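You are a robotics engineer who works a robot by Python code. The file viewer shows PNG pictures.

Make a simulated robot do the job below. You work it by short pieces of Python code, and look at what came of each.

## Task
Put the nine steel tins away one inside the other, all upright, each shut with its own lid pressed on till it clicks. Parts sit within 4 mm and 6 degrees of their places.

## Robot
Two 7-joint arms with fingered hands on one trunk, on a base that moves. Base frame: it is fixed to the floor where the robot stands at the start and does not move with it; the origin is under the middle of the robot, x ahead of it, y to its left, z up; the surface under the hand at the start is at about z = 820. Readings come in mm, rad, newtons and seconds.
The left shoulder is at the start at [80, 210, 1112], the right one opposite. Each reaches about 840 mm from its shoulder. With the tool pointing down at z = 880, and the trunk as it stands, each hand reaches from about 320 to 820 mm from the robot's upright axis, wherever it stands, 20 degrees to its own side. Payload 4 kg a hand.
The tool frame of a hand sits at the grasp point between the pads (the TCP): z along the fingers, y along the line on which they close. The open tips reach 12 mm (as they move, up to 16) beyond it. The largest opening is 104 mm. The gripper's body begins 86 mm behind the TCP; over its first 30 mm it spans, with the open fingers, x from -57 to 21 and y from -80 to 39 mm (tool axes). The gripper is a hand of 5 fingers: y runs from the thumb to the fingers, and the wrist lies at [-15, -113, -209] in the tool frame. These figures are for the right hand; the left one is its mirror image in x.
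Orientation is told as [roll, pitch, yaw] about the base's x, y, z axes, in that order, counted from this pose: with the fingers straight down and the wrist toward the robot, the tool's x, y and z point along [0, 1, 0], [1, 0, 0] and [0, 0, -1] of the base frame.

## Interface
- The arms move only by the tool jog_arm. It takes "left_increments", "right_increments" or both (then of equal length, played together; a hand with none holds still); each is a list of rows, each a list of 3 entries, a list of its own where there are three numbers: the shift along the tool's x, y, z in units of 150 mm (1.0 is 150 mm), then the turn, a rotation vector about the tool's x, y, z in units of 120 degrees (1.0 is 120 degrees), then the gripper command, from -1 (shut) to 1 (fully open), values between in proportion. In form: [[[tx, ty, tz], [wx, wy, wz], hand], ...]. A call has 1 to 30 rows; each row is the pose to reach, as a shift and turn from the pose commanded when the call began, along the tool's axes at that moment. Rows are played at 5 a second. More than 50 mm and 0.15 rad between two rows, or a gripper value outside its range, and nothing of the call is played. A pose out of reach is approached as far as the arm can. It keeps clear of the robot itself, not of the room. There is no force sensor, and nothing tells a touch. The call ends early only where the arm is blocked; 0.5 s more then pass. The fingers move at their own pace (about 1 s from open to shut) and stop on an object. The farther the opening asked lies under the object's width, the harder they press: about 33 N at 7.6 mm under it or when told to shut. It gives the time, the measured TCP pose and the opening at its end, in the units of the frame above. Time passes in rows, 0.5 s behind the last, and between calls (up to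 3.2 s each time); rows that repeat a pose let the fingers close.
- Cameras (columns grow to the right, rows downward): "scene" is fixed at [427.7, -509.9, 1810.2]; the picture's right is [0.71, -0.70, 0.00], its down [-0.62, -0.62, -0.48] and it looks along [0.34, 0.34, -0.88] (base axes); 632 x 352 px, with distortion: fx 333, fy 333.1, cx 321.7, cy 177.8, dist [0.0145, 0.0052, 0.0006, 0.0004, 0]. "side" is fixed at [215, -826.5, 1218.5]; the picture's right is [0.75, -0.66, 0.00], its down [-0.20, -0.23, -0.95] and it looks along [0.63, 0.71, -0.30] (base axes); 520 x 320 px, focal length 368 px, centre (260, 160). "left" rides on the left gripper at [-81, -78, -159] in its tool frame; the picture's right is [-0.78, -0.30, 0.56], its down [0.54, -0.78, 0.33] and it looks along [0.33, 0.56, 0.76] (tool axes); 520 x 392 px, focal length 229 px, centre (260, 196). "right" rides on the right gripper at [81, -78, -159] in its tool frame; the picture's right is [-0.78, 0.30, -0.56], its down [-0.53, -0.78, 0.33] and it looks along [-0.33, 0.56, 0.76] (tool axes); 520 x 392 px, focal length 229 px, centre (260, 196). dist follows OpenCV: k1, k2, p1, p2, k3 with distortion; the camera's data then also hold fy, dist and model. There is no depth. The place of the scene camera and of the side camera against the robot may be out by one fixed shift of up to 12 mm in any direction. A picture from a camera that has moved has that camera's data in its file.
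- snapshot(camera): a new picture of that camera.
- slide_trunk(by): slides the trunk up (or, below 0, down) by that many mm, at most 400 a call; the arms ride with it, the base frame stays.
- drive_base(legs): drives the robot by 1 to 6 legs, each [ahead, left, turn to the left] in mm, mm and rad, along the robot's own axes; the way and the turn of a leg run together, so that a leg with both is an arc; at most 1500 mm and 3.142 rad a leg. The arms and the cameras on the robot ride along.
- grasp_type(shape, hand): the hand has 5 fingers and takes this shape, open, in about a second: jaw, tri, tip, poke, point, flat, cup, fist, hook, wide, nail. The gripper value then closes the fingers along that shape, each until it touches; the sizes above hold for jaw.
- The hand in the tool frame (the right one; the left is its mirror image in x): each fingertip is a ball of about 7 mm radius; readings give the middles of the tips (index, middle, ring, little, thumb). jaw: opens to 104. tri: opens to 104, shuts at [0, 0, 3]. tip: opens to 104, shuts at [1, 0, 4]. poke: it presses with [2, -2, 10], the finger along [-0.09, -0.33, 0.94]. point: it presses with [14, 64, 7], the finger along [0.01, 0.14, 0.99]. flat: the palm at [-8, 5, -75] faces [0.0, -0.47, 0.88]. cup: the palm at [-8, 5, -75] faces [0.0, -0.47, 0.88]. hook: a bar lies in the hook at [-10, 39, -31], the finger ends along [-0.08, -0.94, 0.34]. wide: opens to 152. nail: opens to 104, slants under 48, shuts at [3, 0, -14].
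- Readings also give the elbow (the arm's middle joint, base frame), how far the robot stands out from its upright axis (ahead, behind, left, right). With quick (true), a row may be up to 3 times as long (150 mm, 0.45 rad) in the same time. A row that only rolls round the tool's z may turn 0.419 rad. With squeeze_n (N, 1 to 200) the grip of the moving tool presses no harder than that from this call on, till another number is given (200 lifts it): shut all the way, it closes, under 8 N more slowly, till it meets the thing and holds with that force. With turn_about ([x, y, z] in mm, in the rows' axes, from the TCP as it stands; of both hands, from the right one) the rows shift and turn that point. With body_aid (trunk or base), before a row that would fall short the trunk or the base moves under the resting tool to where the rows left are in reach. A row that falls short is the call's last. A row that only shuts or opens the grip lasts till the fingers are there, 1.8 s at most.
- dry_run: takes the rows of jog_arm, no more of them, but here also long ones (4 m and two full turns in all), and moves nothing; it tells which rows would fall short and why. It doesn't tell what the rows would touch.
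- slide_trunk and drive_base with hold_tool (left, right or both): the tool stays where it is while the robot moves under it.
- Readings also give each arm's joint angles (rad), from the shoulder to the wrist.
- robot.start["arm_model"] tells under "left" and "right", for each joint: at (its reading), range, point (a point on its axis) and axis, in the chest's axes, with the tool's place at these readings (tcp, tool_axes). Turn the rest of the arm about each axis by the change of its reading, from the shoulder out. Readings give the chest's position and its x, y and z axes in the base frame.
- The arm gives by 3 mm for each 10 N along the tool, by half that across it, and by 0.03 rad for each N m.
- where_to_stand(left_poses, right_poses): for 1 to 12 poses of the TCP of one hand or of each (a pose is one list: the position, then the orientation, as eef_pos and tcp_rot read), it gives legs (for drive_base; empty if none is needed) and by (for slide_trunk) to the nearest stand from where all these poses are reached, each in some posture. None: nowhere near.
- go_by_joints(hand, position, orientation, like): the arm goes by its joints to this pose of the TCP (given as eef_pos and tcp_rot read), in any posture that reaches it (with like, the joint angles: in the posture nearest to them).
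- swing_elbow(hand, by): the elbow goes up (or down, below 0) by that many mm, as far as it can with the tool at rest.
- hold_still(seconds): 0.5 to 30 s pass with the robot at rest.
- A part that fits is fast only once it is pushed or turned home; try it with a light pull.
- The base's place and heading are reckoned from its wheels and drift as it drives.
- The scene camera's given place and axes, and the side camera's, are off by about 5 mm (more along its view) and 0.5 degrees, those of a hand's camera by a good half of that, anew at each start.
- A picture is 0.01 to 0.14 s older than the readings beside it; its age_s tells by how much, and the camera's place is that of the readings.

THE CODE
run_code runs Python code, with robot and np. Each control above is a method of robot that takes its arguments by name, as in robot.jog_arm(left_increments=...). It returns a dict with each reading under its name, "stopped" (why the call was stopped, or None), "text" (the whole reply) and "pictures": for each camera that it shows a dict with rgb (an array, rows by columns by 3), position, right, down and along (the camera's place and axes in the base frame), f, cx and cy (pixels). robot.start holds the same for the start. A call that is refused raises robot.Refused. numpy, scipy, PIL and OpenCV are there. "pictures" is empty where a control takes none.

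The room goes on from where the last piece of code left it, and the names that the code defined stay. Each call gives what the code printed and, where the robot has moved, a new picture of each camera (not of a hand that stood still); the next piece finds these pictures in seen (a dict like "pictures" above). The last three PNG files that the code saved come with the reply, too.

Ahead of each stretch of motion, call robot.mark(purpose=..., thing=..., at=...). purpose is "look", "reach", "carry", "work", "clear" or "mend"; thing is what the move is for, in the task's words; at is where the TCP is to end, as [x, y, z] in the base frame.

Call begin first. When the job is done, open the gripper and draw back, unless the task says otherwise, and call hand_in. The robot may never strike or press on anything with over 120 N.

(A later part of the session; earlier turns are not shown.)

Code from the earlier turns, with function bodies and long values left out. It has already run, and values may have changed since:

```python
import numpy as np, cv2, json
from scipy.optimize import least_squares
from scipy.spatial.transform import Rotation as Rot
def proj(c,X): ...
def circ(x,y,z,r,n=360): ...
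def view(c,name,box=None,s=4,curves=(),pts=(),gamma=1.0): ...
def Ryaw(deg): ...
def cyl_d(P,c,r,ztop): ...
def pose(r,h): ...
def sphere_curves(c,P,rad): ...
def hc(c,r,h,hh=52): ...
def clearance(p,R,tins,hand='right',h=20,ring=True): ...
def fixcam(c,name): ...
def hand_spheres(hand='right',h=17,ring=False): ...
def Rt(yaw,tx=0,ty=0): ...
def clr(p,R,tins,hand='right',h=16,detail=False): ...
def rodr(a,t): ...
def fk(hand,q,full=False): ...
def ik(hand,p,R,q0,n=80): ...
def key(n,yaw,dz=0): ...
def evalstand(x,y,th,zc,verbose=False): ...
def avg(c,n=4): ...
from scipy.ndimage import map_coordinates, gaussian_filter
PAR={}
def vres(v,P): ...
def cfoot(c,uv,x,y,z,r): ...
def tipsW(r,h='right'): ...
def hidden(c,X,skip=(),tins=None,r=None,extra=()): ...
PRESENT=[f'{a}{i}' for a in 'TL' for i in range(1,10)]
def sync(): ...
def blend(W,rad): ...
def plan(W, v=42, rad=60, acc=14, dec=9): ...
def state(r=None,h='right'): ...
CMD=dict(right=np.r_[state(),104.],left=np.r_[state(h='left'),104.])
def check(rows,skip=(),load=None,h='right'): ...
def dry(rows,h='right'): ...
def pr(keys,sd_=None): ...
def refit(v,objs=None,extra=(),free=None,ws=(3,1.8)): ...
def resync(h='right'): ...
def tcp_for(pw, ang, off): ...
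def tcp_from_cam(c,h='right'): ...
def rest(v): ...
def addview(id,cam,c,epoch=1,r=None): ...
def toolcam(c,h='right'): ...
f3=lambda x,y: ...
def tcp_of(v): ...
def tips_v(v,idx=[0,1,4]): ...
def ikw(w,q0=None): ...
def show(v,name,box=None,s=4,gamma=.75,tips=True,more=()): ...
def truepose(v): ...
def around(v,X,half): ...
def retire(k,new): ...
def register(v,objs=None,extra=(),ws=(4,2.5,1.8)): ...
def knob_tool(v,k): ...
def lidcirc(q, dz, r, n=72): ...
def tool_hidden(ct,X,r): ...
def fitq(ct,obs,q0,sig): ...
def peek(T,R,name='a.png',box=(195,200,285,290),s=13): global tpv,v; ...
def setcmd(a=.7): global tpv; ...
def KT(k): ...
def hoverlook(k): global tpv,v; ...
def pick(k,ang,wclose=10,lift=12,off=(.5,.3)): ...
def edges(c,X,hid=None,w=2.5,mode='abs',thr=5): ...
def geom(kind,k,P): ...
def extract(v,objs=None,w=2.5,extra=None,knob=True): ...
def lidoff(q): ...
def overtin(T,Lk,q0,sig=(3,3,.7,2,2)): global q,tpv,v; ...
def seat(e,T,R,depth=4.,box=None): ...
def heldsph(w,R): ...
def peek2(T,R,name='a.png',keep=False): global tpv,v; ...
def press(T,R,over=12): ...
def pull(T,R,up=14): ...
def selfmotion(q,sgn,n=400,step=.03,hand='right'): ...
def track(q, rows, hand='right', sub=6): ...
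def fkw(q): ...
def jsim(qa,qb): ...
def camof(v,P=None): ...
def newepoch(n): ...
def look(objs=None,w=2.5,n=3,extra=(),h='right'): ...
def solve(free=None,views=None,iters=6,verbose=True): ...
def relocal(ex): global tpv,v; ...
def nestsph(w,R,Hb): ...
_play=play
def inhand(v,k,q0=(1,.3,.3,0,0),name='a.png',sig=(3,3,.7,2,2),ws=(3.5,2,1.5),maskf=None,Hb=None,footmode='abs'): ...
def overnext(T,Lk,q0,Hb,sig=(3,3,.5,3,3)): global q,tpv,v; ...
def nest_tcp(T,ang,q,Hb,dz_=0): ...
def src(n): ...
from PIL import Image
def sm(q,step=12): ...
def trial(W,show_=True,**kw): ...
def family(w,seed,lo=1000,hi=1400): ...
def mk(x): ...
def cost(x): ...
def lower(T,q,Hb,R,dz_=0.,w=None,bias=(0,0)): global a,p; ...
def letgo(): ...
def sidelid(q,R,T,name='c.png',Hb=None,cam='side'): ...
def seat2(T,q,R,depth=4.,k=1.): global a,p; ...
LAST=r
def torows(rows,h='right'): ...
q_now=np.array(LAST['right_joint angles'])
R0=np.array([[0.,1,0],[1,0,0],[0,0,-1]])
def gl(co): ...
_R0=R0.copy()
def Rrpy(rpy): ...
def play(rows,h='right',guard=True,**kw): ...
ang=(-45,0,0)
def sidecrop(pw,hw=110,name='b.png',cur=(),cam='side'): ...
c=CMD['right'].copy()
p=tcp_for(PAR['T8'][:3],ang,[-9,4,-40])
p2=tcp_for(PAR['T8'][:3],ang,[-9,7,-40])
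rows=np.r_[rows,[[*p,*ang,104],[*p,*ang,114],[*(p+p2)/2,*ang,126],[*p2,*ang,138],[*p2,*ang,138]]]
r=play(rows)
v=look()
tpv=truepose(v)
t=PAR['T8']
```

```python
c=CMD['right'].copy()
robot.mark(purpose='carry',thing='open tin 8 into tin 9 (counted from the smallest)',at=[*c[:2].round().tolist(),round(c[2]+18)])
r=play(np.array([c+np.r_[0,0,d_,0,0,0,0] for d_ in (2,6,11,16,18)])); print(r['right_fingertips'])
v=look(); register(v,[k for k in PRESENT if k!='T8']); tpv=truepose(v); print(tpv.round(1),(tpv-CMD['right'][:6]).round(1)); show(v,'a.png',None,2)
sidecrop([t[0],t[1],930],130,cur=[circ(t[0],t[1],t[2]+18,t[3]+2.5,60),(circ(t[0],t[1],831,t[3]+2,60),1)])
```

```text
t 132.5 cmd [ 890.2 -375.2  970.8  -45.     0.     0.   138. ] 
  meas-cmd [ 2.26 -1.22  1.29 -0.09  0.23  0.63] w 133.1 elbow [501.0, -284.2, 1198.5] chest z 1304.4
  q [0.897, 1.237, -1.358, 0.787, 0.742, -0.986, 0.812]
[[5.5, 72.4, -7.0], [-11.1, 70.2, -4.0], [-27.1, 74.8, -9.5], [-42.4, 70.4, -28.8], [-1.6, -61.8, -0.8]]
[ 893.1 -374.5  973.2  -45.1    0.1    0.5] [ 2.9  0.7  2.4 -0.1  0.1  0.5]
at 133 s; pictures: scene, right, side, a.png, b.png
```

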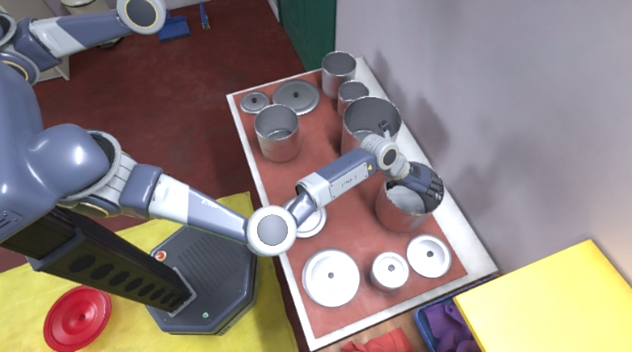

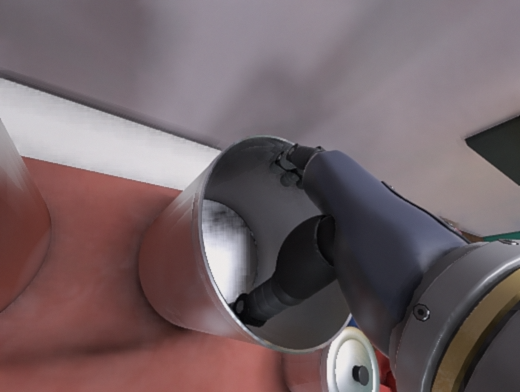

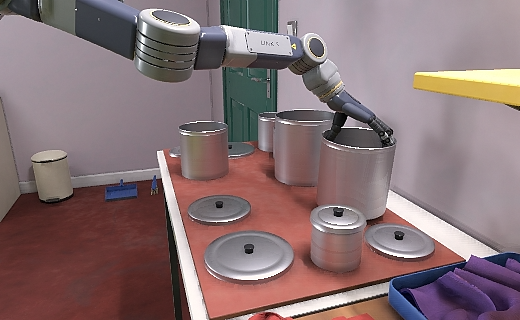

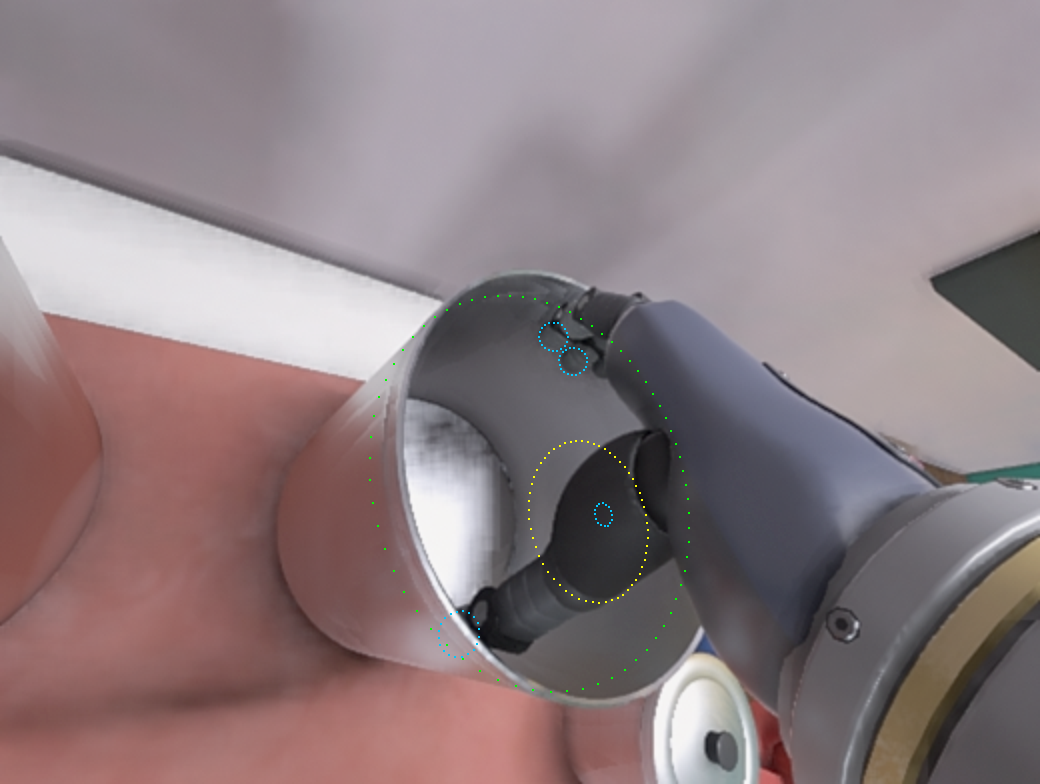

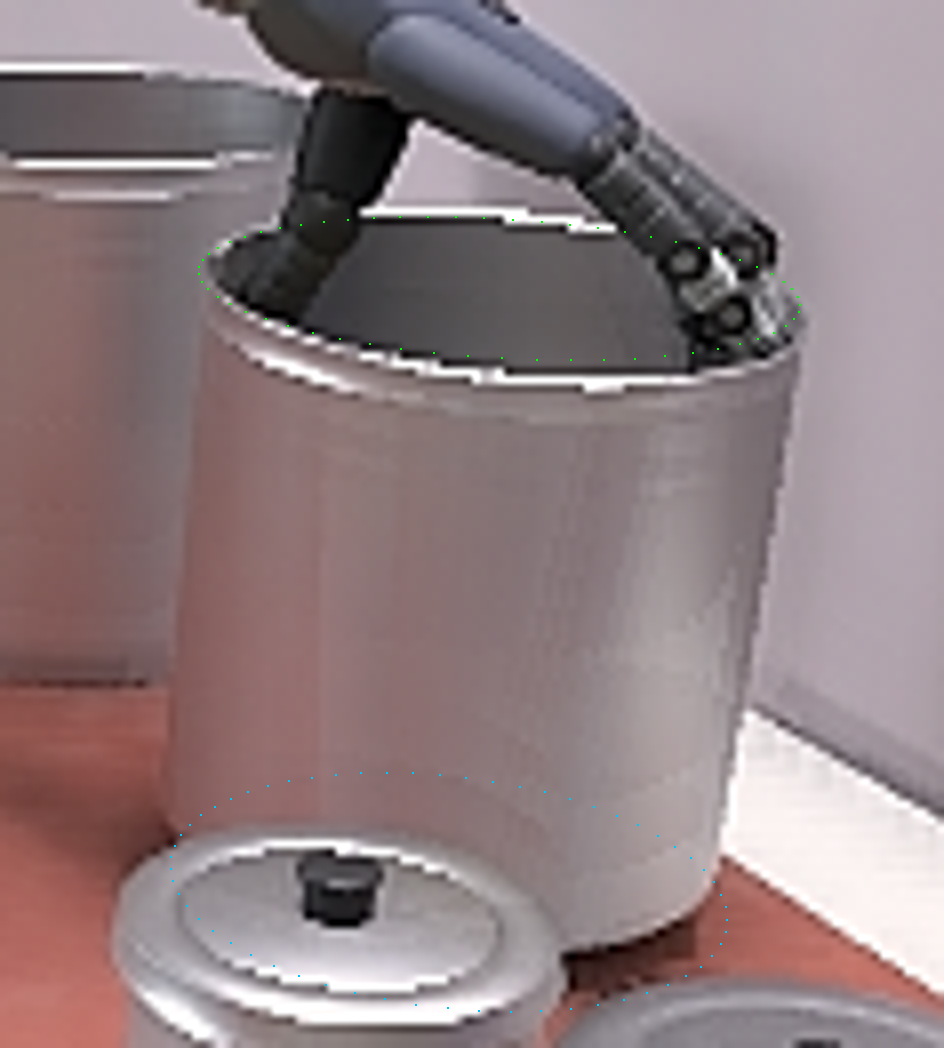

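```python
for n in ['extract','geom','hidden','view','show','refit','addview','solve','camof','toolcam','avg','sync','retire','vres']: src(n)
d=robot.dry_run(right_increments=[[[0,0,0],[0,0,0],138/76-1]]); P_=np.array(d['right fingertips at the last pose, as now bent (base frame)']); pp_,RR_=pose(LAST,'right'); print(((P_-pp_)@RR_).round(1))
cc=avg('right',3); im=cc['rgb'][110:370,120:400].astype(float); Image.fromarray((255*(im/255)**.6).astype(np.uint8)).resize((1120,1040),Image.BICUBIC).save('a.png')
```

```text
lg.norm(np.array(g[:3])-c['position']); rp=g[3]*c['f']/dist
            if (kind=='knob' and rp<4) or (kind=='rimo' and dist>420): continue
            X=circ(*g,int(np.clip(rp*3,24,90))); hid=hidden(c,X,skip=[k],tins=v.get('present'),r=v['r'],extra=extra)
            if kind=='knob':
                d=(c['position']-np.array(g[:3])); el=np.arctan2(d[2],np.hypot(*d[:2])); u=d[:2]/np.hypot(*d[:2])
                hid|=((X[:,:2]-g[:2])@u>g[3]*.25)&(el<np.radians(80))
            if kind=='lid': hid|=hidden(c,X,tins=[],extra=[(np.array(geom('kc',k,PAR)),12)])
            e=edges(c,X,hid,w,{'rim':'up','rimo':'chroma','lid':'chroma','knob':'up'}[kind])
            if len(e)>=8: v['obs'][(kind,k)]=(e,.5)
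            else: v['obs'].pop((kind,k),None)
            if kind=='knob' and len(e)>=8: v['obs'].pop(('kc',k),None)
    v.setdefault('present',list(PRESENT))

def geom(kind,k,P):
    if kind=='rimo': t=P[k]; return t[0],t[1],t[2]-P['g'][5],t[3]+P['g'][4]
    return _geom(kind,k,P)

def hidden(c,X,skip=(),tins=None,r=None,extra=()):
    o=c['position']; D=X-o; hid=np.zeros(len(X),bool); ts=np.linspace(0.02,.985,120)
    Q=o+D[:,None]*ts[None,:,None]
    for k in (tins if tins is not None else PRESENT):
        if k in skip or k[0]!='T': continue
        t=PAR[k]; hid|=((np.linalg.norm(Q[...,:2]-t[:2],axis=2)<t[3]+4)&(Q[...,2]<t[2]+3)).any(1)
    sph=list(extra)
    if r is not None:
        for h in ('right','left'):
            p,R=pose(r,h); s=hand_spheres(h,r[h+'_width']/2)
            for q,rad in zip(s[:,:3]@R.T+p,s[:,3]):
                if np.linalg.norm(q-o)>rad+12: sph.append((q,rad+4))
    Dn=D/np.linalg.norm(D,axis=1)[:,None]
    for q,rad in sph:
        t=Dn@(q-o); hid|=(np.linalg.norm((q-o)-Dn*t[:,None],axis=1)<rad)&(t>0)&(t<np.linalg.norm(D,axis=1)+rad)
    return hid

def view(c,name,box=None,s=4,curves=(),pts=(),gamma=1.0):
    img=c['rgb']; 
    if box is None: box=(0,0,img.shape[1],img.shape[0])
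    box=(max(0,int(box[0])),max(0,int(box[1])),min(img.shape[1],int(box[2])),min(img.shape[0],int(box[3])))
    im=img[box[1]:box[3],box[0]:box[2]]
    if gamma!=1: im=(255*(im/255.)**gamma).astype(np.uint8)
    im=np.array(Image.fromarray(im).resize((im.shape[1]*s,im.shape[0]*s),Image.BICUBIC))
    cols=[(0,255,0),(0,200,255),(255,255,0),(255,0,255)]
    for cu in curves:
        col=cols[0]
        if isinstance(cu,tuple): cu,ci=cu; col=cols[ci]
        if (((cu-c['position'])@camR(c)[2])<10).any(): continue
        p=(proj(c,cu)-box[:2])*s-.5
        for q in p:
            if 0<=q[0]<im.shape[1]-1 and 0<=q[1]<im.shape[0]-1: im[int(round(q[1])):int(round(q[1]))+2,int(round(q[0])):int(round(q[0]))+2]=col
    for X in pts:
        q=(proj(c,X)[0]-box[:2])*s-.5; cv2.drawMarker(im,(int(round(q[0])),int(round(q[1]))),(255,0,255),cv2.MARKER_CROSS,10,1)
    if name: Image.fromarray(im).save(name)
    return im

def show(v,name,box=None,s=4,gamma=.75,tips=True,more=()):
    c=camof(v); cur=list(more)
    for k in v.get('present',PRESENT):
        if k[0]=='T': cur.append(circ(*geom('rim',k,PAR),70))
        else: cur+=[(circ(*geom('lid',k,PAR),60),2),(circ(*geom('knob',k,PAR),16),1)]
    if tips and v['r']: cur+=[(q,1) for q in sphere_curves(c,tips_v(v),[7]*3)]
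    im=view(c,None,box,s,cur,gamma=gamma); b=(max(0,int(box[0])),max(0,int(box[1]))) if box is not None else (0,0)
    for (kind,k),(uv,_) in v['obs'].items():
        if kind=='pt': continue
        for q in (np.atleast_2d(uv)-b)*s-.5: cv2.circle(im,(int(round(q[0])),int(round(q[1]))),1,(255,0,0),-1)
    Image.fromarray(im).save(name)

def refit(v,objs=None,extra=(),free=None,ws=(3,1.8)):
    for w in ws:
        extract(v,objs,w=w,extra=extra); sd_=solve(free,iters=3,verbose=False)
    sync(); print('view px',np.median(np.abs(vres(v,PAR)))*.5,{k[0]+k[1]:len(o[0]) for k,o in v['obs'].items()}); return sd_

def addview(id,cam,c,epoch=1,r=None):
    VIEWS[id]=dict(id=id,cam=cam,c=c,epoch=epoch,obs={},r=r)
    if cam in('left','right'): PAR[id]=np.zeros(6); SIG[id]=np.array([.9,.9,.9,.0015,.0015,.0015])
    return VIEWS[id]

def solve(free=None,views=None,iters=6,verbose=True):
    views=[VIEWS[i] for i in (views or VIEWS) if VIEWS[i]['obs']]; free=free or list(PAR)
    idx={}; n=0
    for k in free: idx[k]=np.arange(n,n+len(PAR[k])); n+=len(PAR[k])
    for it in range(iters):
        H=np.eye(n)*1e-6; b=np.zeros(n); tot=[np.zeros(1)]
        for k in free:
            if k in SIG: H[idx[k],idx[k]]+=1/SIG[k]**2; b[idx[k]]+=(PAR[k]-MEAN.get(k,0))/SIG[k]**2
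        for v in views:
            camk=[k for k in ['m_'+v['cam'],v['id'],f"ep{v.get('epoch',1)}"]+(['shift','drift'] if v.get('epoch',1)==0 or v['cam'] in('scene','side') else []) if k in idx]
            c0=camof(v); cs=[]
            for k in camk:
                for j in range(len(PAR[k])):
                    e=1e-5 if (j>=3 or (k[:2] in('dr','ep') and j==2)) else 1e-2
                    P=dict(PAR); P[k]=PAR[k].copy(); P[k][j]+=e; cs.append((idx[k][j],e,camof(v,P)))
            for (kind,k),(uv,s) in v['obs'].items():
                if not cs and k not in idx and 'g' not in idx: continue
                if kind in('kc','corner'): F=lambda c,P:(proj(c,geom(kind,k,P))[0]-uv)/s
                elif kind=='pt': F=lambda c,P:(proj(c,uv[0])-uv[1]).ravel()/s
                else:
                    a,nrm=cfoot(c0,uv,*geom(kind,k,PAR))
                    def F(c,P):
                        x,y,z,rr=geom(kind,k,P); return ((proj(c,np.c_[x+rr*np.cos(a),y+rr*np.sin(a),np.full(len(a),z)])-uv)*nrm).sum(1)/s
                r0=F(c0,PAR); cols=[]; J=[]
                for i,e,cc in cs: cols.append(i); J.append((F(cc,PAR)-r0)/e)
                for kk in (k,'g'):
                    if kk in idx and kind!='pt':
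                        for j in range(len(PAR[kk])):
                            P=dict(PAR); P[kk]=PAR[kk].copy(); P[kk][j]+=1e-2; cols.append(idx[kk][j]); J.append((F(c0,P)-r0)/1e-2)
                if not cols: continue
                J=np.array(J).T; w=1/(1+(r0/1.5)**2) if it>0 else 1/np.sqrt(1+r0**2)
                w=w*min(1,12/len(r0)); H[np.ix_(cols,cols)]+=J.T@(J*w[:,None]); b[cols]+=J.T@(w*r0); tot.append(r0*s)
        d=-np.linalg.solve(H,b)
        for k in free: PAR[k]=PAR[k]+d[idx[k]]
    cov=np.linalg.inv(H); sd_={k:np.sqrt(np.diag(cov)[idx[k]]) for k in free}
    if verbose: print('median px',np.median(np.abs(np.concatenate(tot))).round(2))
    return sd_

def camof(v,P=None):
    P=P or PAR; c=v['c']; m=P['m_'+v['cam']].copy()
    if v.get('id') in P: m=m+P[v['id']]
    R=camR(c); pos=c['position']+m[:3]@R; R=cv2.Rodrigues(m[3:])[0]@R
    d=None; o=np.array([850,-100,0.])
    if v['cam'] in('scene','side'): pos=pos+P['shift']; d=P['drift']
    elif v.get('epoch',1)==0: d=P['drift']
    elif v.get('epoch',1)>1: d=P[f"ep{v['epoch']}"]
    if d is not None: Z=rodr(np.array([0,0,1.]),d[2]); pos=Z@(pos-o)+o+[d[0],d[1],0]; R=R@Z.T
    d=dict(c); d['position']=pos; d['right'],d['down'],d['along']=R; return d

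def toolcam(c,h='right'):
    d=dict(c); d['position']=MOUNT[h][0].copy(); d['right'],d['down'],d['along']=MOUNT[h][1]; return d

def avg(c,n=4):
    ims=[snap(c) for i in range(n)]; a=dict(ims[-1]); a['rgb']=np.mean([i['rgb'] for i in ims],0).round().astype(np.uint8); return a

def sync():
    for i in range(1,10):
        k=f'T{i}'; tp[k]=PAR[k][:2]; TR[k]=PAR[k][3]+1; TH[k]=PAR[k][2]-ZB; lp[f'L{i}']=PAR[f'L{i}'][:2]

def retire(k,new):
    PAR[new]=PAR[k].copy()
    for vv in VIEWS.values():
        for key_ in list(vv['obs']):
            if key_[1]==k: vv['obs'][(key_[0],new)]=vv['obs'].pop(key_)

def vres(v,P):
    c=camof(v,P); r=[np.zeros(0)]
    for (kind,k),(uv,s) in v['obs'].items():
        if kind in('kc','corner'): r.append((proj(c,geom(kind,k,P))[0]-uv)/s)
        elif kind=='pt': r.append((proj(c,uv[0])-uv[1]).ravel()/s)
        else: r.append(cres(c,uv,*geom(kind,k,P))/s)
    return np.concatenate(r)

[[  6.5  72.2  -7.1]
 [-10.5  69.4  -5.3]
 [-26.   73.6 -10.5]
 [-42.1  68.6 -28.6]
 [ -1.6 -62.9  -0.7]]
at 133 s; pictures: scene, side, a.png
```

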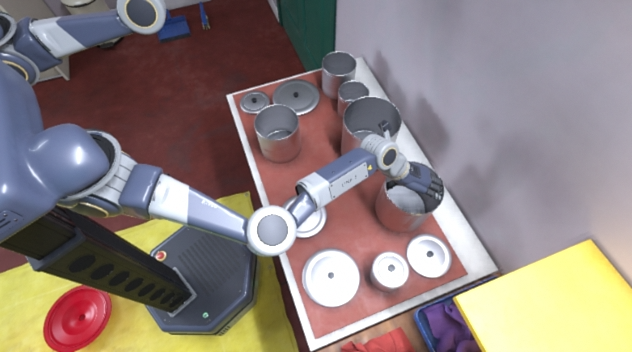

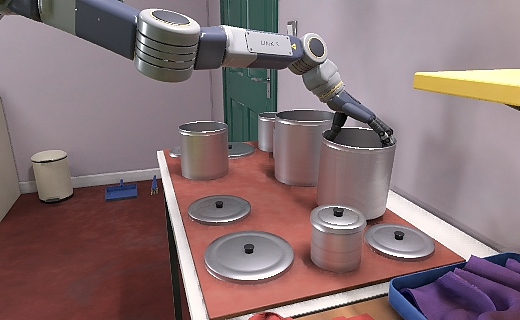

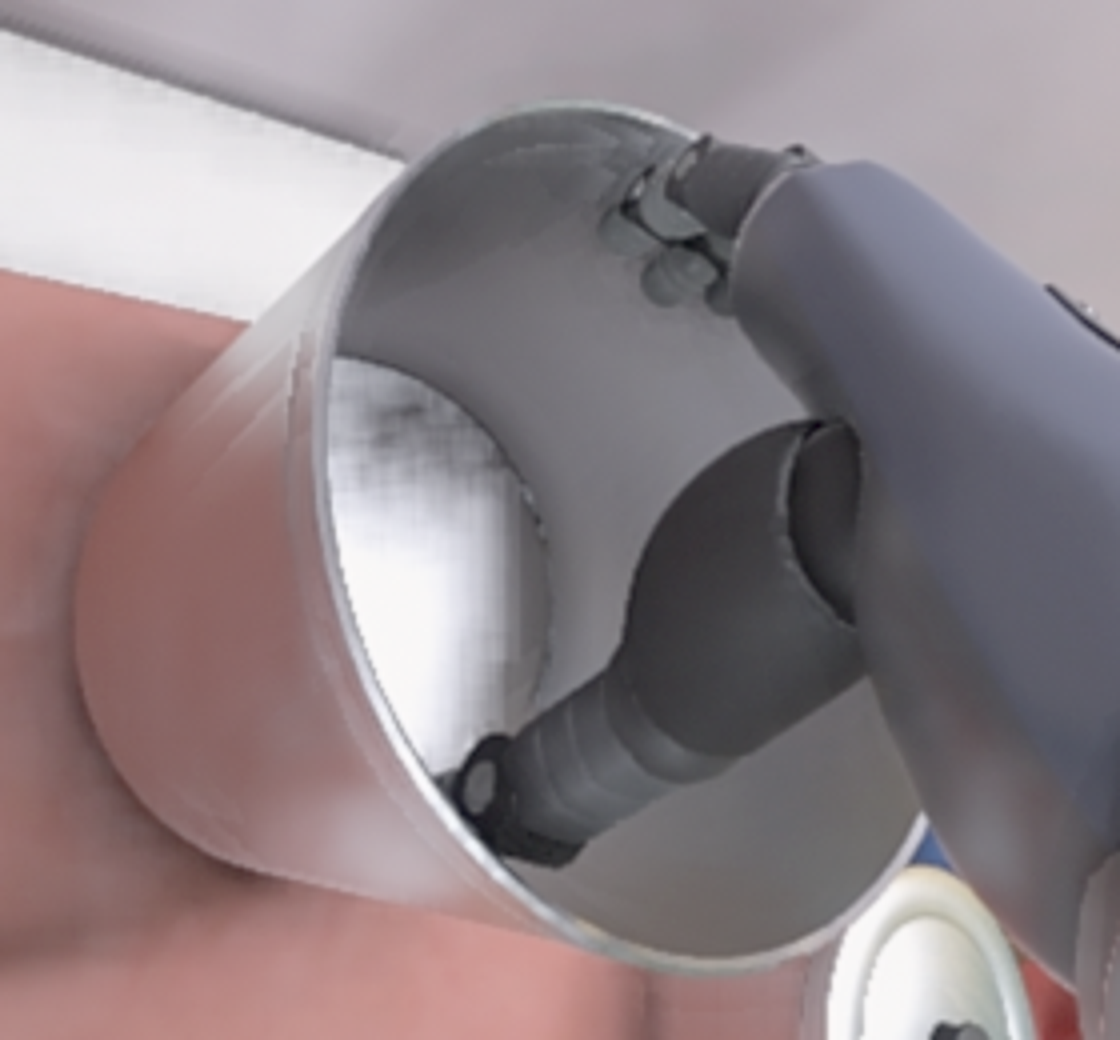

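```python
def cylc(x,d,r_,n=90):
    # x: rim centre (3), foot lean along world x,y in degrees
    ax=np.array([np.tan(np.radians(x[3])),np.tan(np.radians(x[4])),-1.]); ax/=np.linalg.norm(ax)
    e1=np.cross([0,1.,0],-ax); e1/=np.linalg.norm(e1); e2=np.cross(-ax,e1); a_=np.arange(n)*2*np.pi/n
    return x[:3]+ax*d+r_*(np.cos(a_)[:,None]*e1+np.sin(a_)[:,None]*e2)
def silh(c,x,d0,d1,r_,sgn,n=30):
    C0=cylc(x,0,0,1)[0]; ax=cylc(x,1,0,1)[0]-C0; o=c['position']-C0; o-=ax*(o@ax); D=np.linalg.norm(o); u=o/D; w=np.cross(ax,u); ca=r_/D
    return C0+np.linspace(d0,d1,n)[:,None]*ax+r_*(ca*u+sgn*np.sqrt(1-ca*ca)*w)
def edgesline(c,X,hid,w,mode,thr=5):
    img=c['rgb'].astype(float); p=proj(c,X); t=p[-1]-p[0]; t/=np.linalg.norm(t); n=np.array([t[1],-t[0]]); s=np.arange(-w-.5,w+.51,.1); out=[]
    for i in np.where(~hid)[0]:
        Q=p[i]+s[:,None,None]*n+np.array([-1.2,0,1.2])[None,:,None]*t-.5
        pr_=np.stack([map_coordinates(img[...,ch],[Q[...,1],Q[...,0]],order=1,mode='nearest').mean(1) for ch in range(3)],-1)
        g_=np.linalg.norm(pr_[10:]-pr_[:-10],axis=1)/1.73; ss=s[5:-5]; j=(g_*np.exp(-.5*(ss/w)**2)).argmax()
        if g_[j]<thr or j<2 or j>len(g_)-3: continue
        lo,hi=max(0,j-7),min(len(g_),j+8); ww=np.maximum(g_[lo:hi]-.6*g_[j],0); out.append(p[i]+n*(ww@ss[lo:hi])/ww.sum())
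    return np.array(out).reshape(-1,2)
def fitcyl(v,T,x0,sig=(6,6,6,4,4),ws=(7,4,2.5,1.8),use=('right','side'),occ=None,extra=(),foot=True,names=('a.png','b.png'),more=()):
    ri=PAR[T][3]; H=PAR[T][2]-PAR['g'][0]; x=np.array(x0,float); x0=x.copy(); occ=[k for k in PRESENT if k!=T] if occ is None else occ
    C={k:(camof(v) if k=='right' else camof(dict(cam=k,c=avg(k,4)))) for k in use}
    for w in ws:
        obs=[]
        for k,c in C.items():
            w_=w if k=='right' else max(1.3,w*.45); hd=lambda X:hidden(c,X,tins=occ,r=v['r'],extra=extra)
            X=cylc(x,0,ri,110); obs.append((k,lambda x:cylc(x,0,ri,720),edges(c,X,hd(X),w_,'up'),.5,1))
            if not foot: continue
            X=cylc(x,H-3.5,ri+2,110); u=c['position'][:2]-x[:2]; u/=np.linalg.norm(u); near=(X[:,:2]-X[:,:2].mean(0))@u>ri*.45
            if k!='side': obs.append((k,lambda x:cylc(x,H-3.5,ri+2,720),edges(c,X,~near|hd(X),w_,'abs',thr=4),.8,1))
            else:
                X=cylc(x,H-1.5,ri+1,110); obs.append((k,lambda x:cylc(x,H-1.5,ri+1,720),edges(c,X,~near|hd(X),w_,'abs',thr=4),1.,1))
            if k!='scene':
                for sg in (-1,1):
                    X=silh(c,x,18,H-8,ri+2.5,sg); obs.append((k,lambda x,c=c,sg=sg:silh(c,x,0,H,ri+2.5,sg,200),edgesline(c,X,hd(X),w_,'abs'),.6,0))
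        obs=[o for o in obs if len(o[2])>=5]
        def res(x):
            o=[(x-x0)/np.array(sig)]
            for k,f,uv,sg,cl in obs:
                pp=proj(C[k],f(x)); n=len(pp); j=((uv[:,None]-pp[None])**2).sum(2).argmin(1)
                if not cl: j=j.clip(1,n-2)
                t=pp[(j+1)%n]-pp[j-1]; t/=np.linalg.norm(t,axis=1)[:,None]; e=uv-pp[j]; o.append((e[:,0]*t[:,1]-e[:,1]*t[:,0])/sg*min(1,np.sqrt(14/len(uv))))
            return np.concatenate(o)
        so=least_squares(res,x+1e-3,loss='soft_l1',f_scale=.7); x=so.x
    print(T,'rim',x.round(2),'+-',np.sqrt(np.diag(np.linalg.inv(so.jac.T@so.jac))).round(2),'foot',cylc(x,H,0,1)[0].round(1),[(o[0][:2],len(o[2])) for o in obs])
    for (k,c),nm in zip(C.items(),names):
        pp=proj(c,np.r_[cylc(x,-10,ri+16),cylc(x,(H+25) if foot else 10,ri+18)]); box=np.r_[pp.min(0),pp.max(0)].astype(int).clip(0); s=int(1100/max(box[2]-box[0],box[3]-box[1]))
        im=view(c,None,box,s,[(cylc(x,0,ri),2)]+([(cylc(x,H-3,ri+2),3)] if foot else [])+list(more),gamma=.7)
        for o in obs:
            if o[0]==k:
                for a_ in (o[2]-box[:2])*s-.5: cv2.circle(im,(int(round(a_[0])),int(round(a_[1]))),2,(255,0,0),-1)
        Image.fromarray(im).save(nm)
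    return x
def cyl_tool(v,x):
    p_,R_=tcp_of(v); C0=cylc(x,0,0,1)[0]; ax=R_.T@(cylc(x,1,0,1)[0]-C0)
    return np.r_[R_.T@(C0-p_),-np.degrees(np.arcsin(ax[1])),np.degrees(np.arcsin(ax[0]))]
def cyl_world(p_,R_,qq):
    ax=R_@(lidcirc(qq,1,0,1)[0]-qq[:3]); return np.r_[R_@qq[:3]+p_,np.degrees(np.arctan(ax[:2]/-ax[2]))]
x=fitcyl(v,'T8',[888.7,-388,1009,0,2],extra=[(np.array([701,-483,z_]),52) for z_ in (850,880,900)]); qc=cyl_tool(v,x); print('in tool',qc.round(1))
```

```text
T8 rim [ 887.96 -389.17 1009.69    0.57    2.49] +- [0.14 0.13 0.22 0.1  0.08] foot [ 889.6 -382.   845.9] [('ri', 60), ('ri', 32), ('ri', 14), ('ri', 26), ('si', 59), ('si', 10), ('si', 30), ('si', 21)]
in tool [-13.7   6.7 -36.6   1.3   1.7]
at 133 s; pictures: a.png, b.png
```

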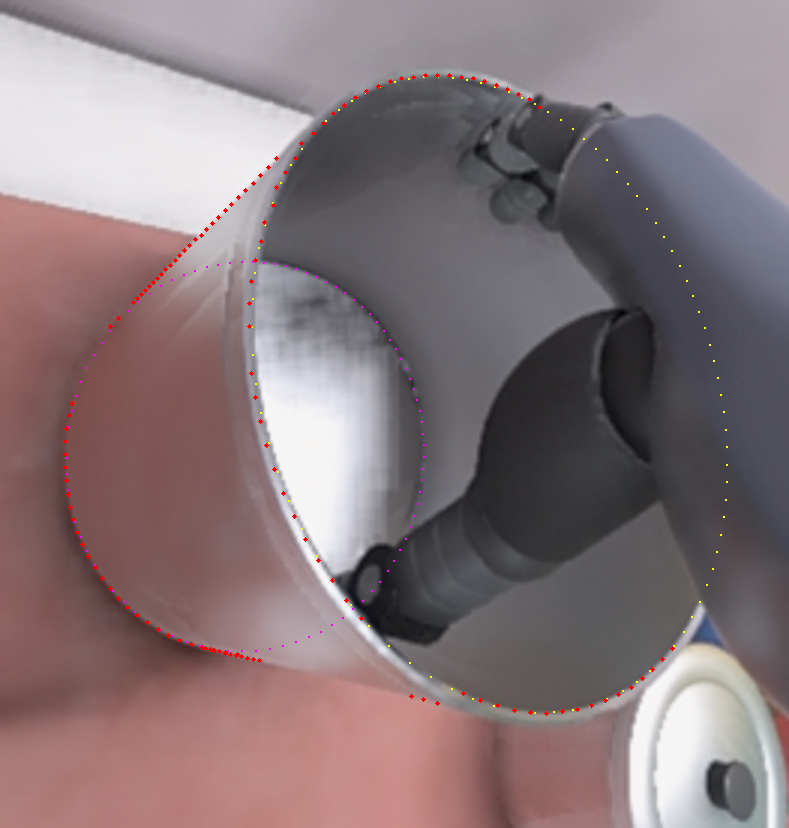

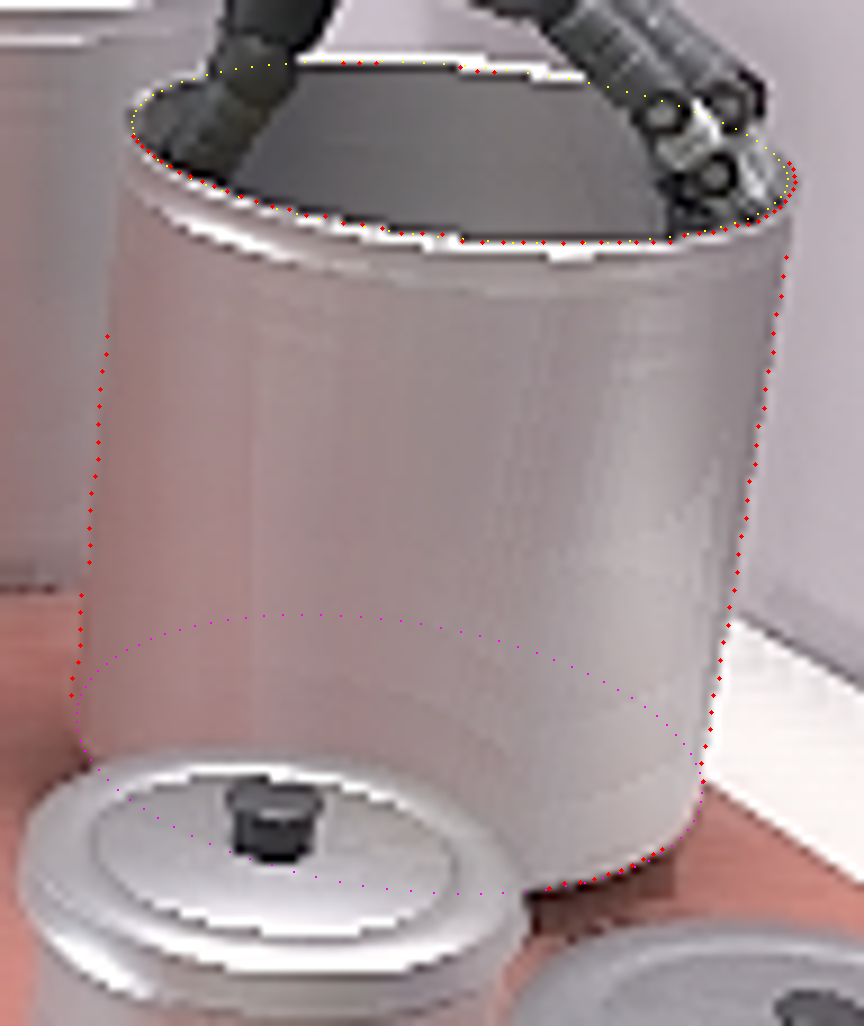

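```python
PRESENT.remove('T8'); tins=[k for k in PRESENT if k[0]=='T']; q_now=np.array(LAST['right_joint angles'])
H=PAR['T8'][2]-PAR['g'][0]; a=(-25,-qc[3],-qc[4]); p=tcp_for(PAR['T9'][:3]+[0,0,20+H],a,qc[:3]); c=CMD['right'].copy(); c[6]=150
W=[c,[c[0]+4,c[1]+10,1080,-42,*a[1:],150],[c[0]+18,c[1]+45,p[2]+8,-37,*a[1:],150],[p[0]-12,p[1]-30,p[2]+6,-27,*a[1:],150],[*p,*a,150]]
rows=plan(W,v=30,rad=45,acc=5,dec=5)
o=track(q_now,rows); foot=np.array([w[:3]+Rt(*w[3:6])@lidcirc(qc,H,0,1)[0] for w in rows])
print(np.c_[o,foot[:,2]-PAR['T9'][2],np.linalg.norm(foot[:,:2]-PAR['T9'][:2],axis=1)-167].round(2))
dry(rows)
```

```text
[[ 890.35 -374.91  973.74  -44.92    0.9     1.24   -1.36    0.8     0.74   -1.      0.81 1201.24 -165.65   78.57]
 [ 890.63 -374.19  981.64  -44.7     0.9     1.25   -1.36    0.81    0.74   -1.01    0.81 1204.43 -157.73   78.11]
 [ 891.11 -373.01  994.51  -44.35    0.91    1.27   -1.35    0.84    0.75   -1.04    0.81 1209.76 -144.81   77.38]
 [ 891.76 -371.37 1012.36  -43.86    0.91    1.3    -1.35    0.86    0.76   -1.07    0.8  1217.38 -126.91   76.35]
 [ 892.6  -369.29 1035.17  -43.23    0.92    1.34   -1.33    0.89    0.78   -1.11    0.78 1227.49 -104.     75.03]
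 [ 894.11 -365.49 1062.76  -42.35    0.92    1.38   -1.32    0.92    0.8    -1.16    0.76 1240.18  -76.32   71.89]
 [ 896.83 -358.69 1091.83  -41.15    0.91    1.43   -1.29    0.93    0.83   -1.21    0.74 1254.02  -47.19   65.18]
 [ 900.68 -349.08 1119.96  -39.7     0.9     1.48   -1.27    0.94    0.87   -1.25    0.71 1267.85  -19.03   55.02]
 [ 906.17 -335.23 1145.81  -37.99    0.87    1.52   -1.25    0.94    0.9    -1.29    0.69 1281.02    6.82   40.06]
 [ 915.1  -312.39 1162.44  -36.      0.83    1.55   -1.24    0.93    0.91   -1.32    0.68 1290.04   23.45   15.45]
 [ 925.78 -284.86 1166.41  -34.12    0.78    1.56   -1.24    0.93    0.91   -1.33    0.7  1292.97   27.42  -14.18]
 [ 936.6  -256.89 1166.05  -32.34    0.73    1.57   -1.25    0.93    0.91   -1.33    0.72 1293.95   27.07  -44.26]
 [ 947.43 -228.93 1165.7   -30.56    0.67    1.57   -1.25    0.92    0.91   -1.33    0.73 1295.2    26.71  -74.36]
 [ 957.5  -202.91 1165.24  -28.9     0.62    1.57   -1.26    0.89    0.9    -1.33    0.74 1296.5    26.26 -102.37]
 [ 965.82 -181.58 1164.14  -27.53    0.57    1.58   -1.26    0.87    0.9    -1.33    0.74 1297.34   25.16 -125.38]
 [ 972.35 -164.96 1162.54  -26.45    0.53    1.58   -1.27    0.85    0.9    -1.32    0.75 1297.7    23.55 -143.32]
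 [ 977.07 -153.03 1160.84  -25.66    0.5     1.58   -1.27    0.83    0.9    -1.31    0.75 1297.72   21.86 -156.22]
 [ 979.97 -145.76 1159.52  -25.18    0.48    1.58   -1.27    0.81    0.9    -1.31    0.75 1297.61   20.54 -164.09]
 [ 981.04 -143.07 1158.99  -25.      0.47    1.58   -1.27    0.81    0.9    -1.31    0.75 1297.55   20.   -167.  ]]
every row is in reach
right fingertips at the last pose, as now bent (base frame): [[1051.0, -169.0, 1170.0], [1041.0, -184.0, 1169.0], [1039.0, -200.0, 1174.0], [1027.0, -212.0, 1193.0], [925.0, -120.0, 1161.0]]
at 133 s; pictures: scene, side
```

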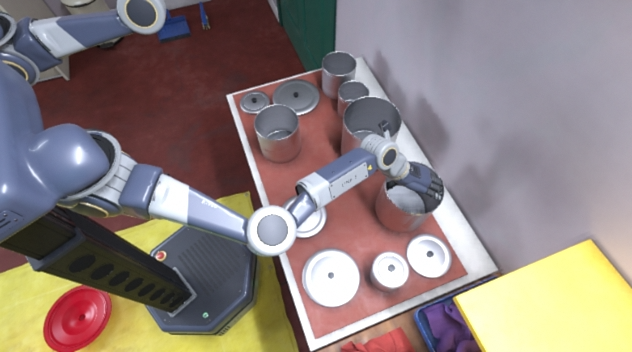

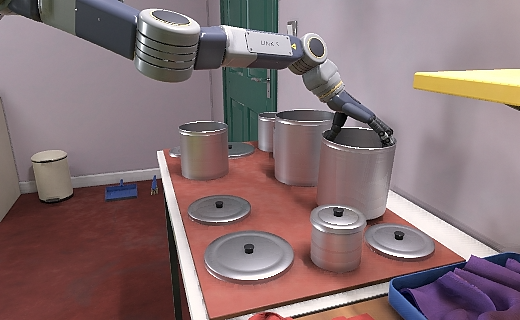

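```python
robot.mark(purpose='carry',thing='open tin 8 into tin 9 (counted from the smallest)',at=p.round().tolist())
r=play(rows); print(r['right_fingertips'])
def cylsph(x,T):
    ri=PAR[T][3]; H=PAR[T][2]-PAR['g'][0]
    return [(X,ri*.42+3) for d_ in np.arange(ri*.3,H-ri*.2,ri*.3) for X in cylc(x,d_,ri*.62,10)]
def overtin2(T,To,qc,occ=None,use=('right','side'),extra=(),ws=(9,5,2.5,1.8)):
    global v,tpv
    v=look(); x=cyl_world(*tcp_of(v),qc); register(v,extra=cylsph(x,T)+list(extra)); tpv=truepose(v); x=cyl_world(*tcp_of(v),qc)
    print('obs',{k[0]+k[1]:len(o[0]) for k,o in v['obs'].items()},'true-cmd',(tpv-CMD['right'][:6]).round(1)); show(v,'c.png',None,2)
    x=fitcyl(v,T,x,occ=occ,use=use,extra=extra,ws=ws,more=[circ(*geom('rim',To,PAR),70)]); H=PAR[T][2]-PAR['g'][0]
    qn=cyl_tool(v,x); print('in tool',qn.round(1),'rim-axis',(x[:2]-PAR[To][:2]).round(1),'foot-rim',(cylc(x,H,0,1)[0]-PAR[To][:3]).round(1)); return x,qn
x,qc2=overtin2('T8','T9',qc)
```

```text
t 136.8 cmd [ 981.  -143.1 1159.   -25.    -1.3   -1.7  150. ] 
  meas-cmd [ 2.66 -1.93  2.81 -0.05  0.12  0.41] w 147.2 elbow [594.9, -210.5, 1296.7] chest z 1303.0
  q [0.478, 1.58, -1.267, 0.806, 0.904, -1.307, 0.738]
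[[6.0, 81.8, -14.0], [-11.1, 82.3, -12.6], [-28.3, 82.9, -16.0], [-44.9, 77.5, -37.5], [4.3, -53.3, 2.9]]
obs {'rimT5': 70, 'rimoT5': 53, 'rimT6': 16, 'rimT9': 21, 'rimoT9': 22, 'lidL6': 23} true-cmd [ 1.9 -0.6  3.   0.1  0.4  0.4]
T8 rim [ 986.04 -159.17 1196.1    -2.9     1.44] +- [0.19 0.19 0.36 0.11 0.12] foot [ 977.8 -155.1 1032.4] [('ri', 17), ('ri', 12), ('ri', 6), ('ri', 14), ('si', 29), ('si', 30), ('si', 27), ('si', 19)]
in tool [-13.6   9.8 -33.6   4.1   1.4] rim-axis [ 5.  -2.1] foot-rim [-3.3  2.  20.2]
at 137 s; pictures: scene, right, side, c.png, a.png, b.png
```

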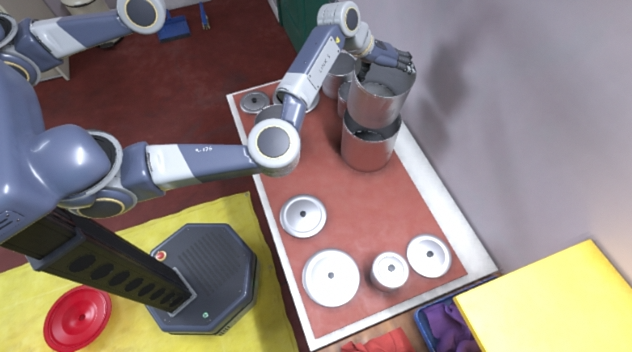

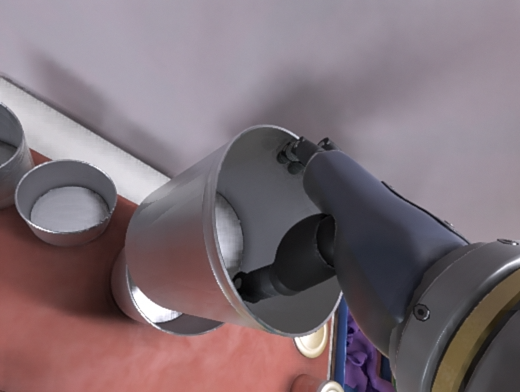

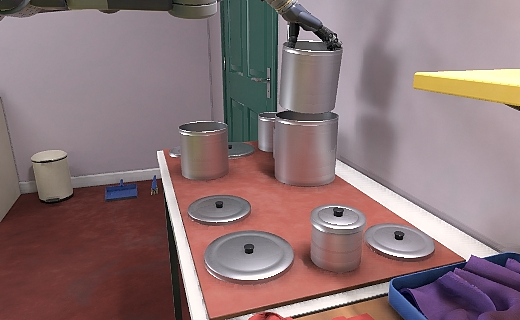

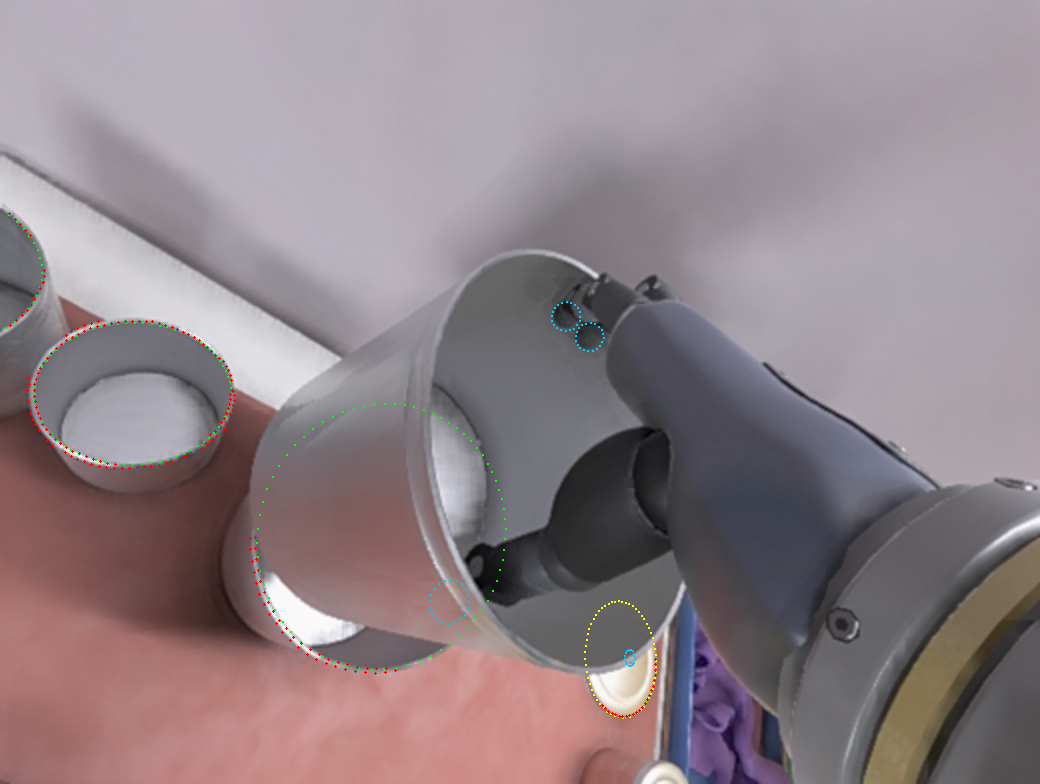

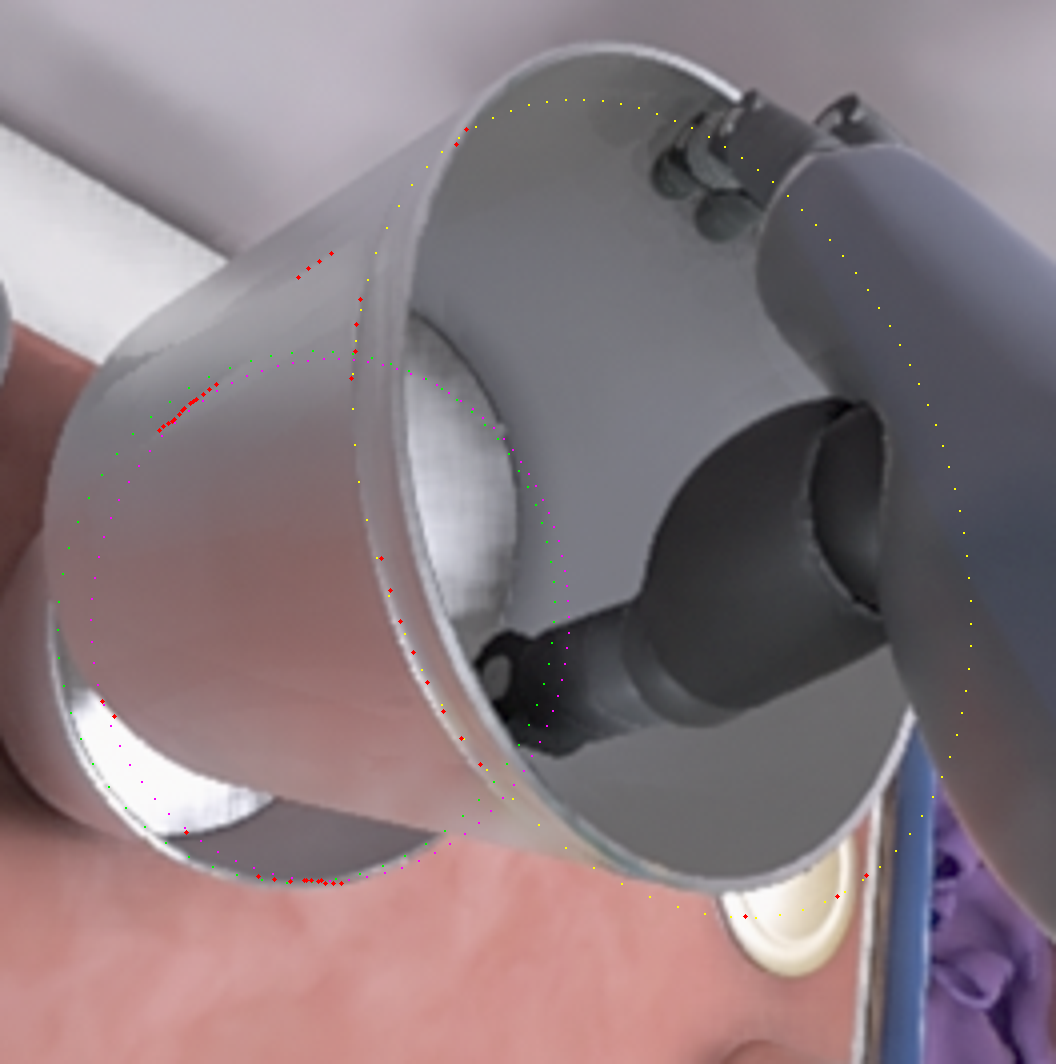

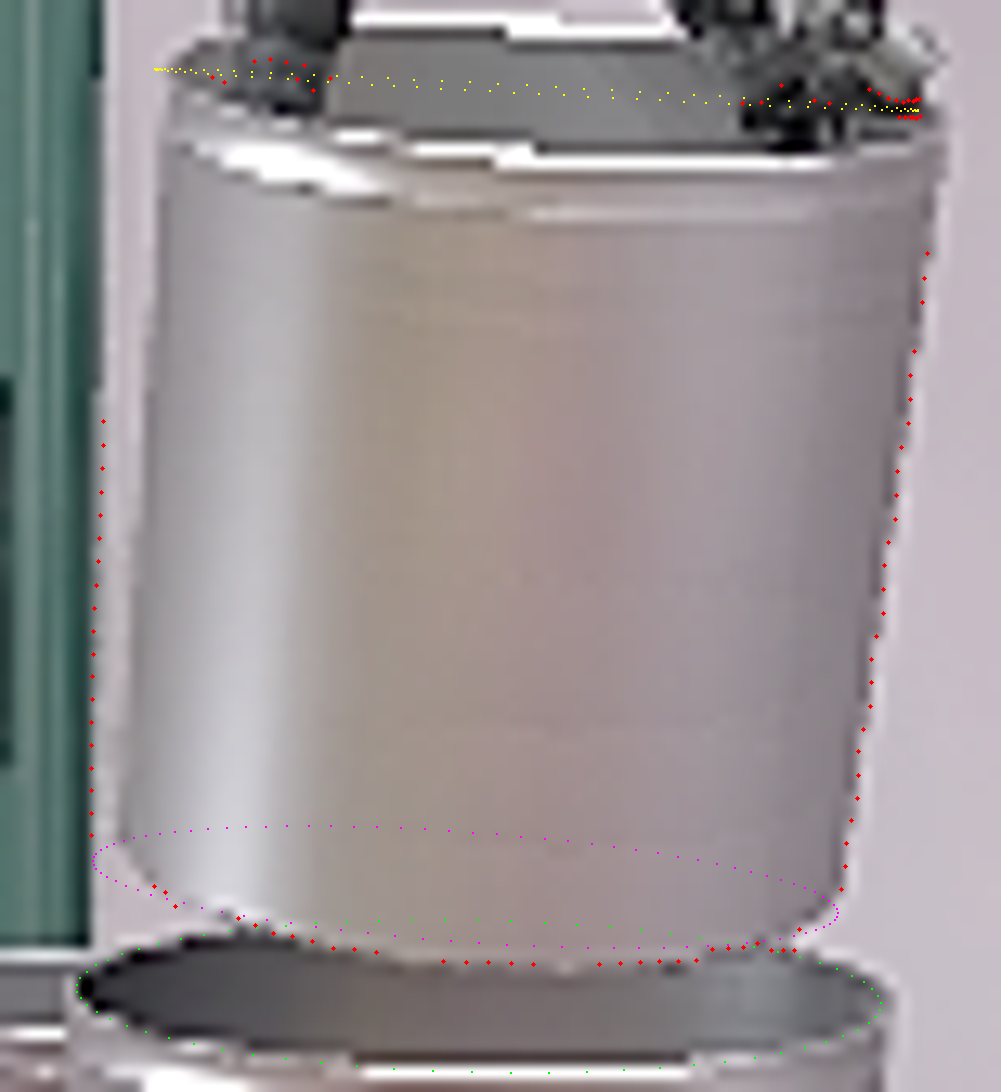

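```python
x=cyl_world(*tcp_of(v),np.array([-17,17,-35,1,10.]))
x=fitcyl(v,'T8',x,sig=(10,10,6,6,6),ws=(8,5,3,2,1.8),use=('right',),more=[circ(*geom('rim','T9',PAR),70)]); print(cyl_tool(v,x).round(1))
x=fitcyl(v,'T8',x,sig=(10,10,6,6,6),ws=(3,2,1.8),more=[circ(*geom('rim','T9',PAR),70)]); qc2=cyl_tool(v,x); print(qc2.round(1))
```

```text
T8 rim [ 990.11 -161.77 1197.08    4.24    7.95] +- [0.18 0.16 0.25 0.11 0.1 ] foot [1002.1 -139.2 1035.2] [('ri', 56), ('ri', 38), ('ri', 18), ('ri', 29)]
[-14.3  14.6 -34.5   0.4  10.3]
T8 rim [ 990.09 -161.71 1197.08    4.21    8.01] +- [0.17 0.14 0.2  0.11 0.09] foot [1002.  -138.9 1035.2] [('ri', 56), ('ri', 39), ('ri', 18), ('ri', 29), ('si', 61), ('si', 38), ('si', 30), ('si', 23)]
[-14.2  14.6 -34.5   0.4  10.3]
at 137 s; pictures: a.png, b.png
```

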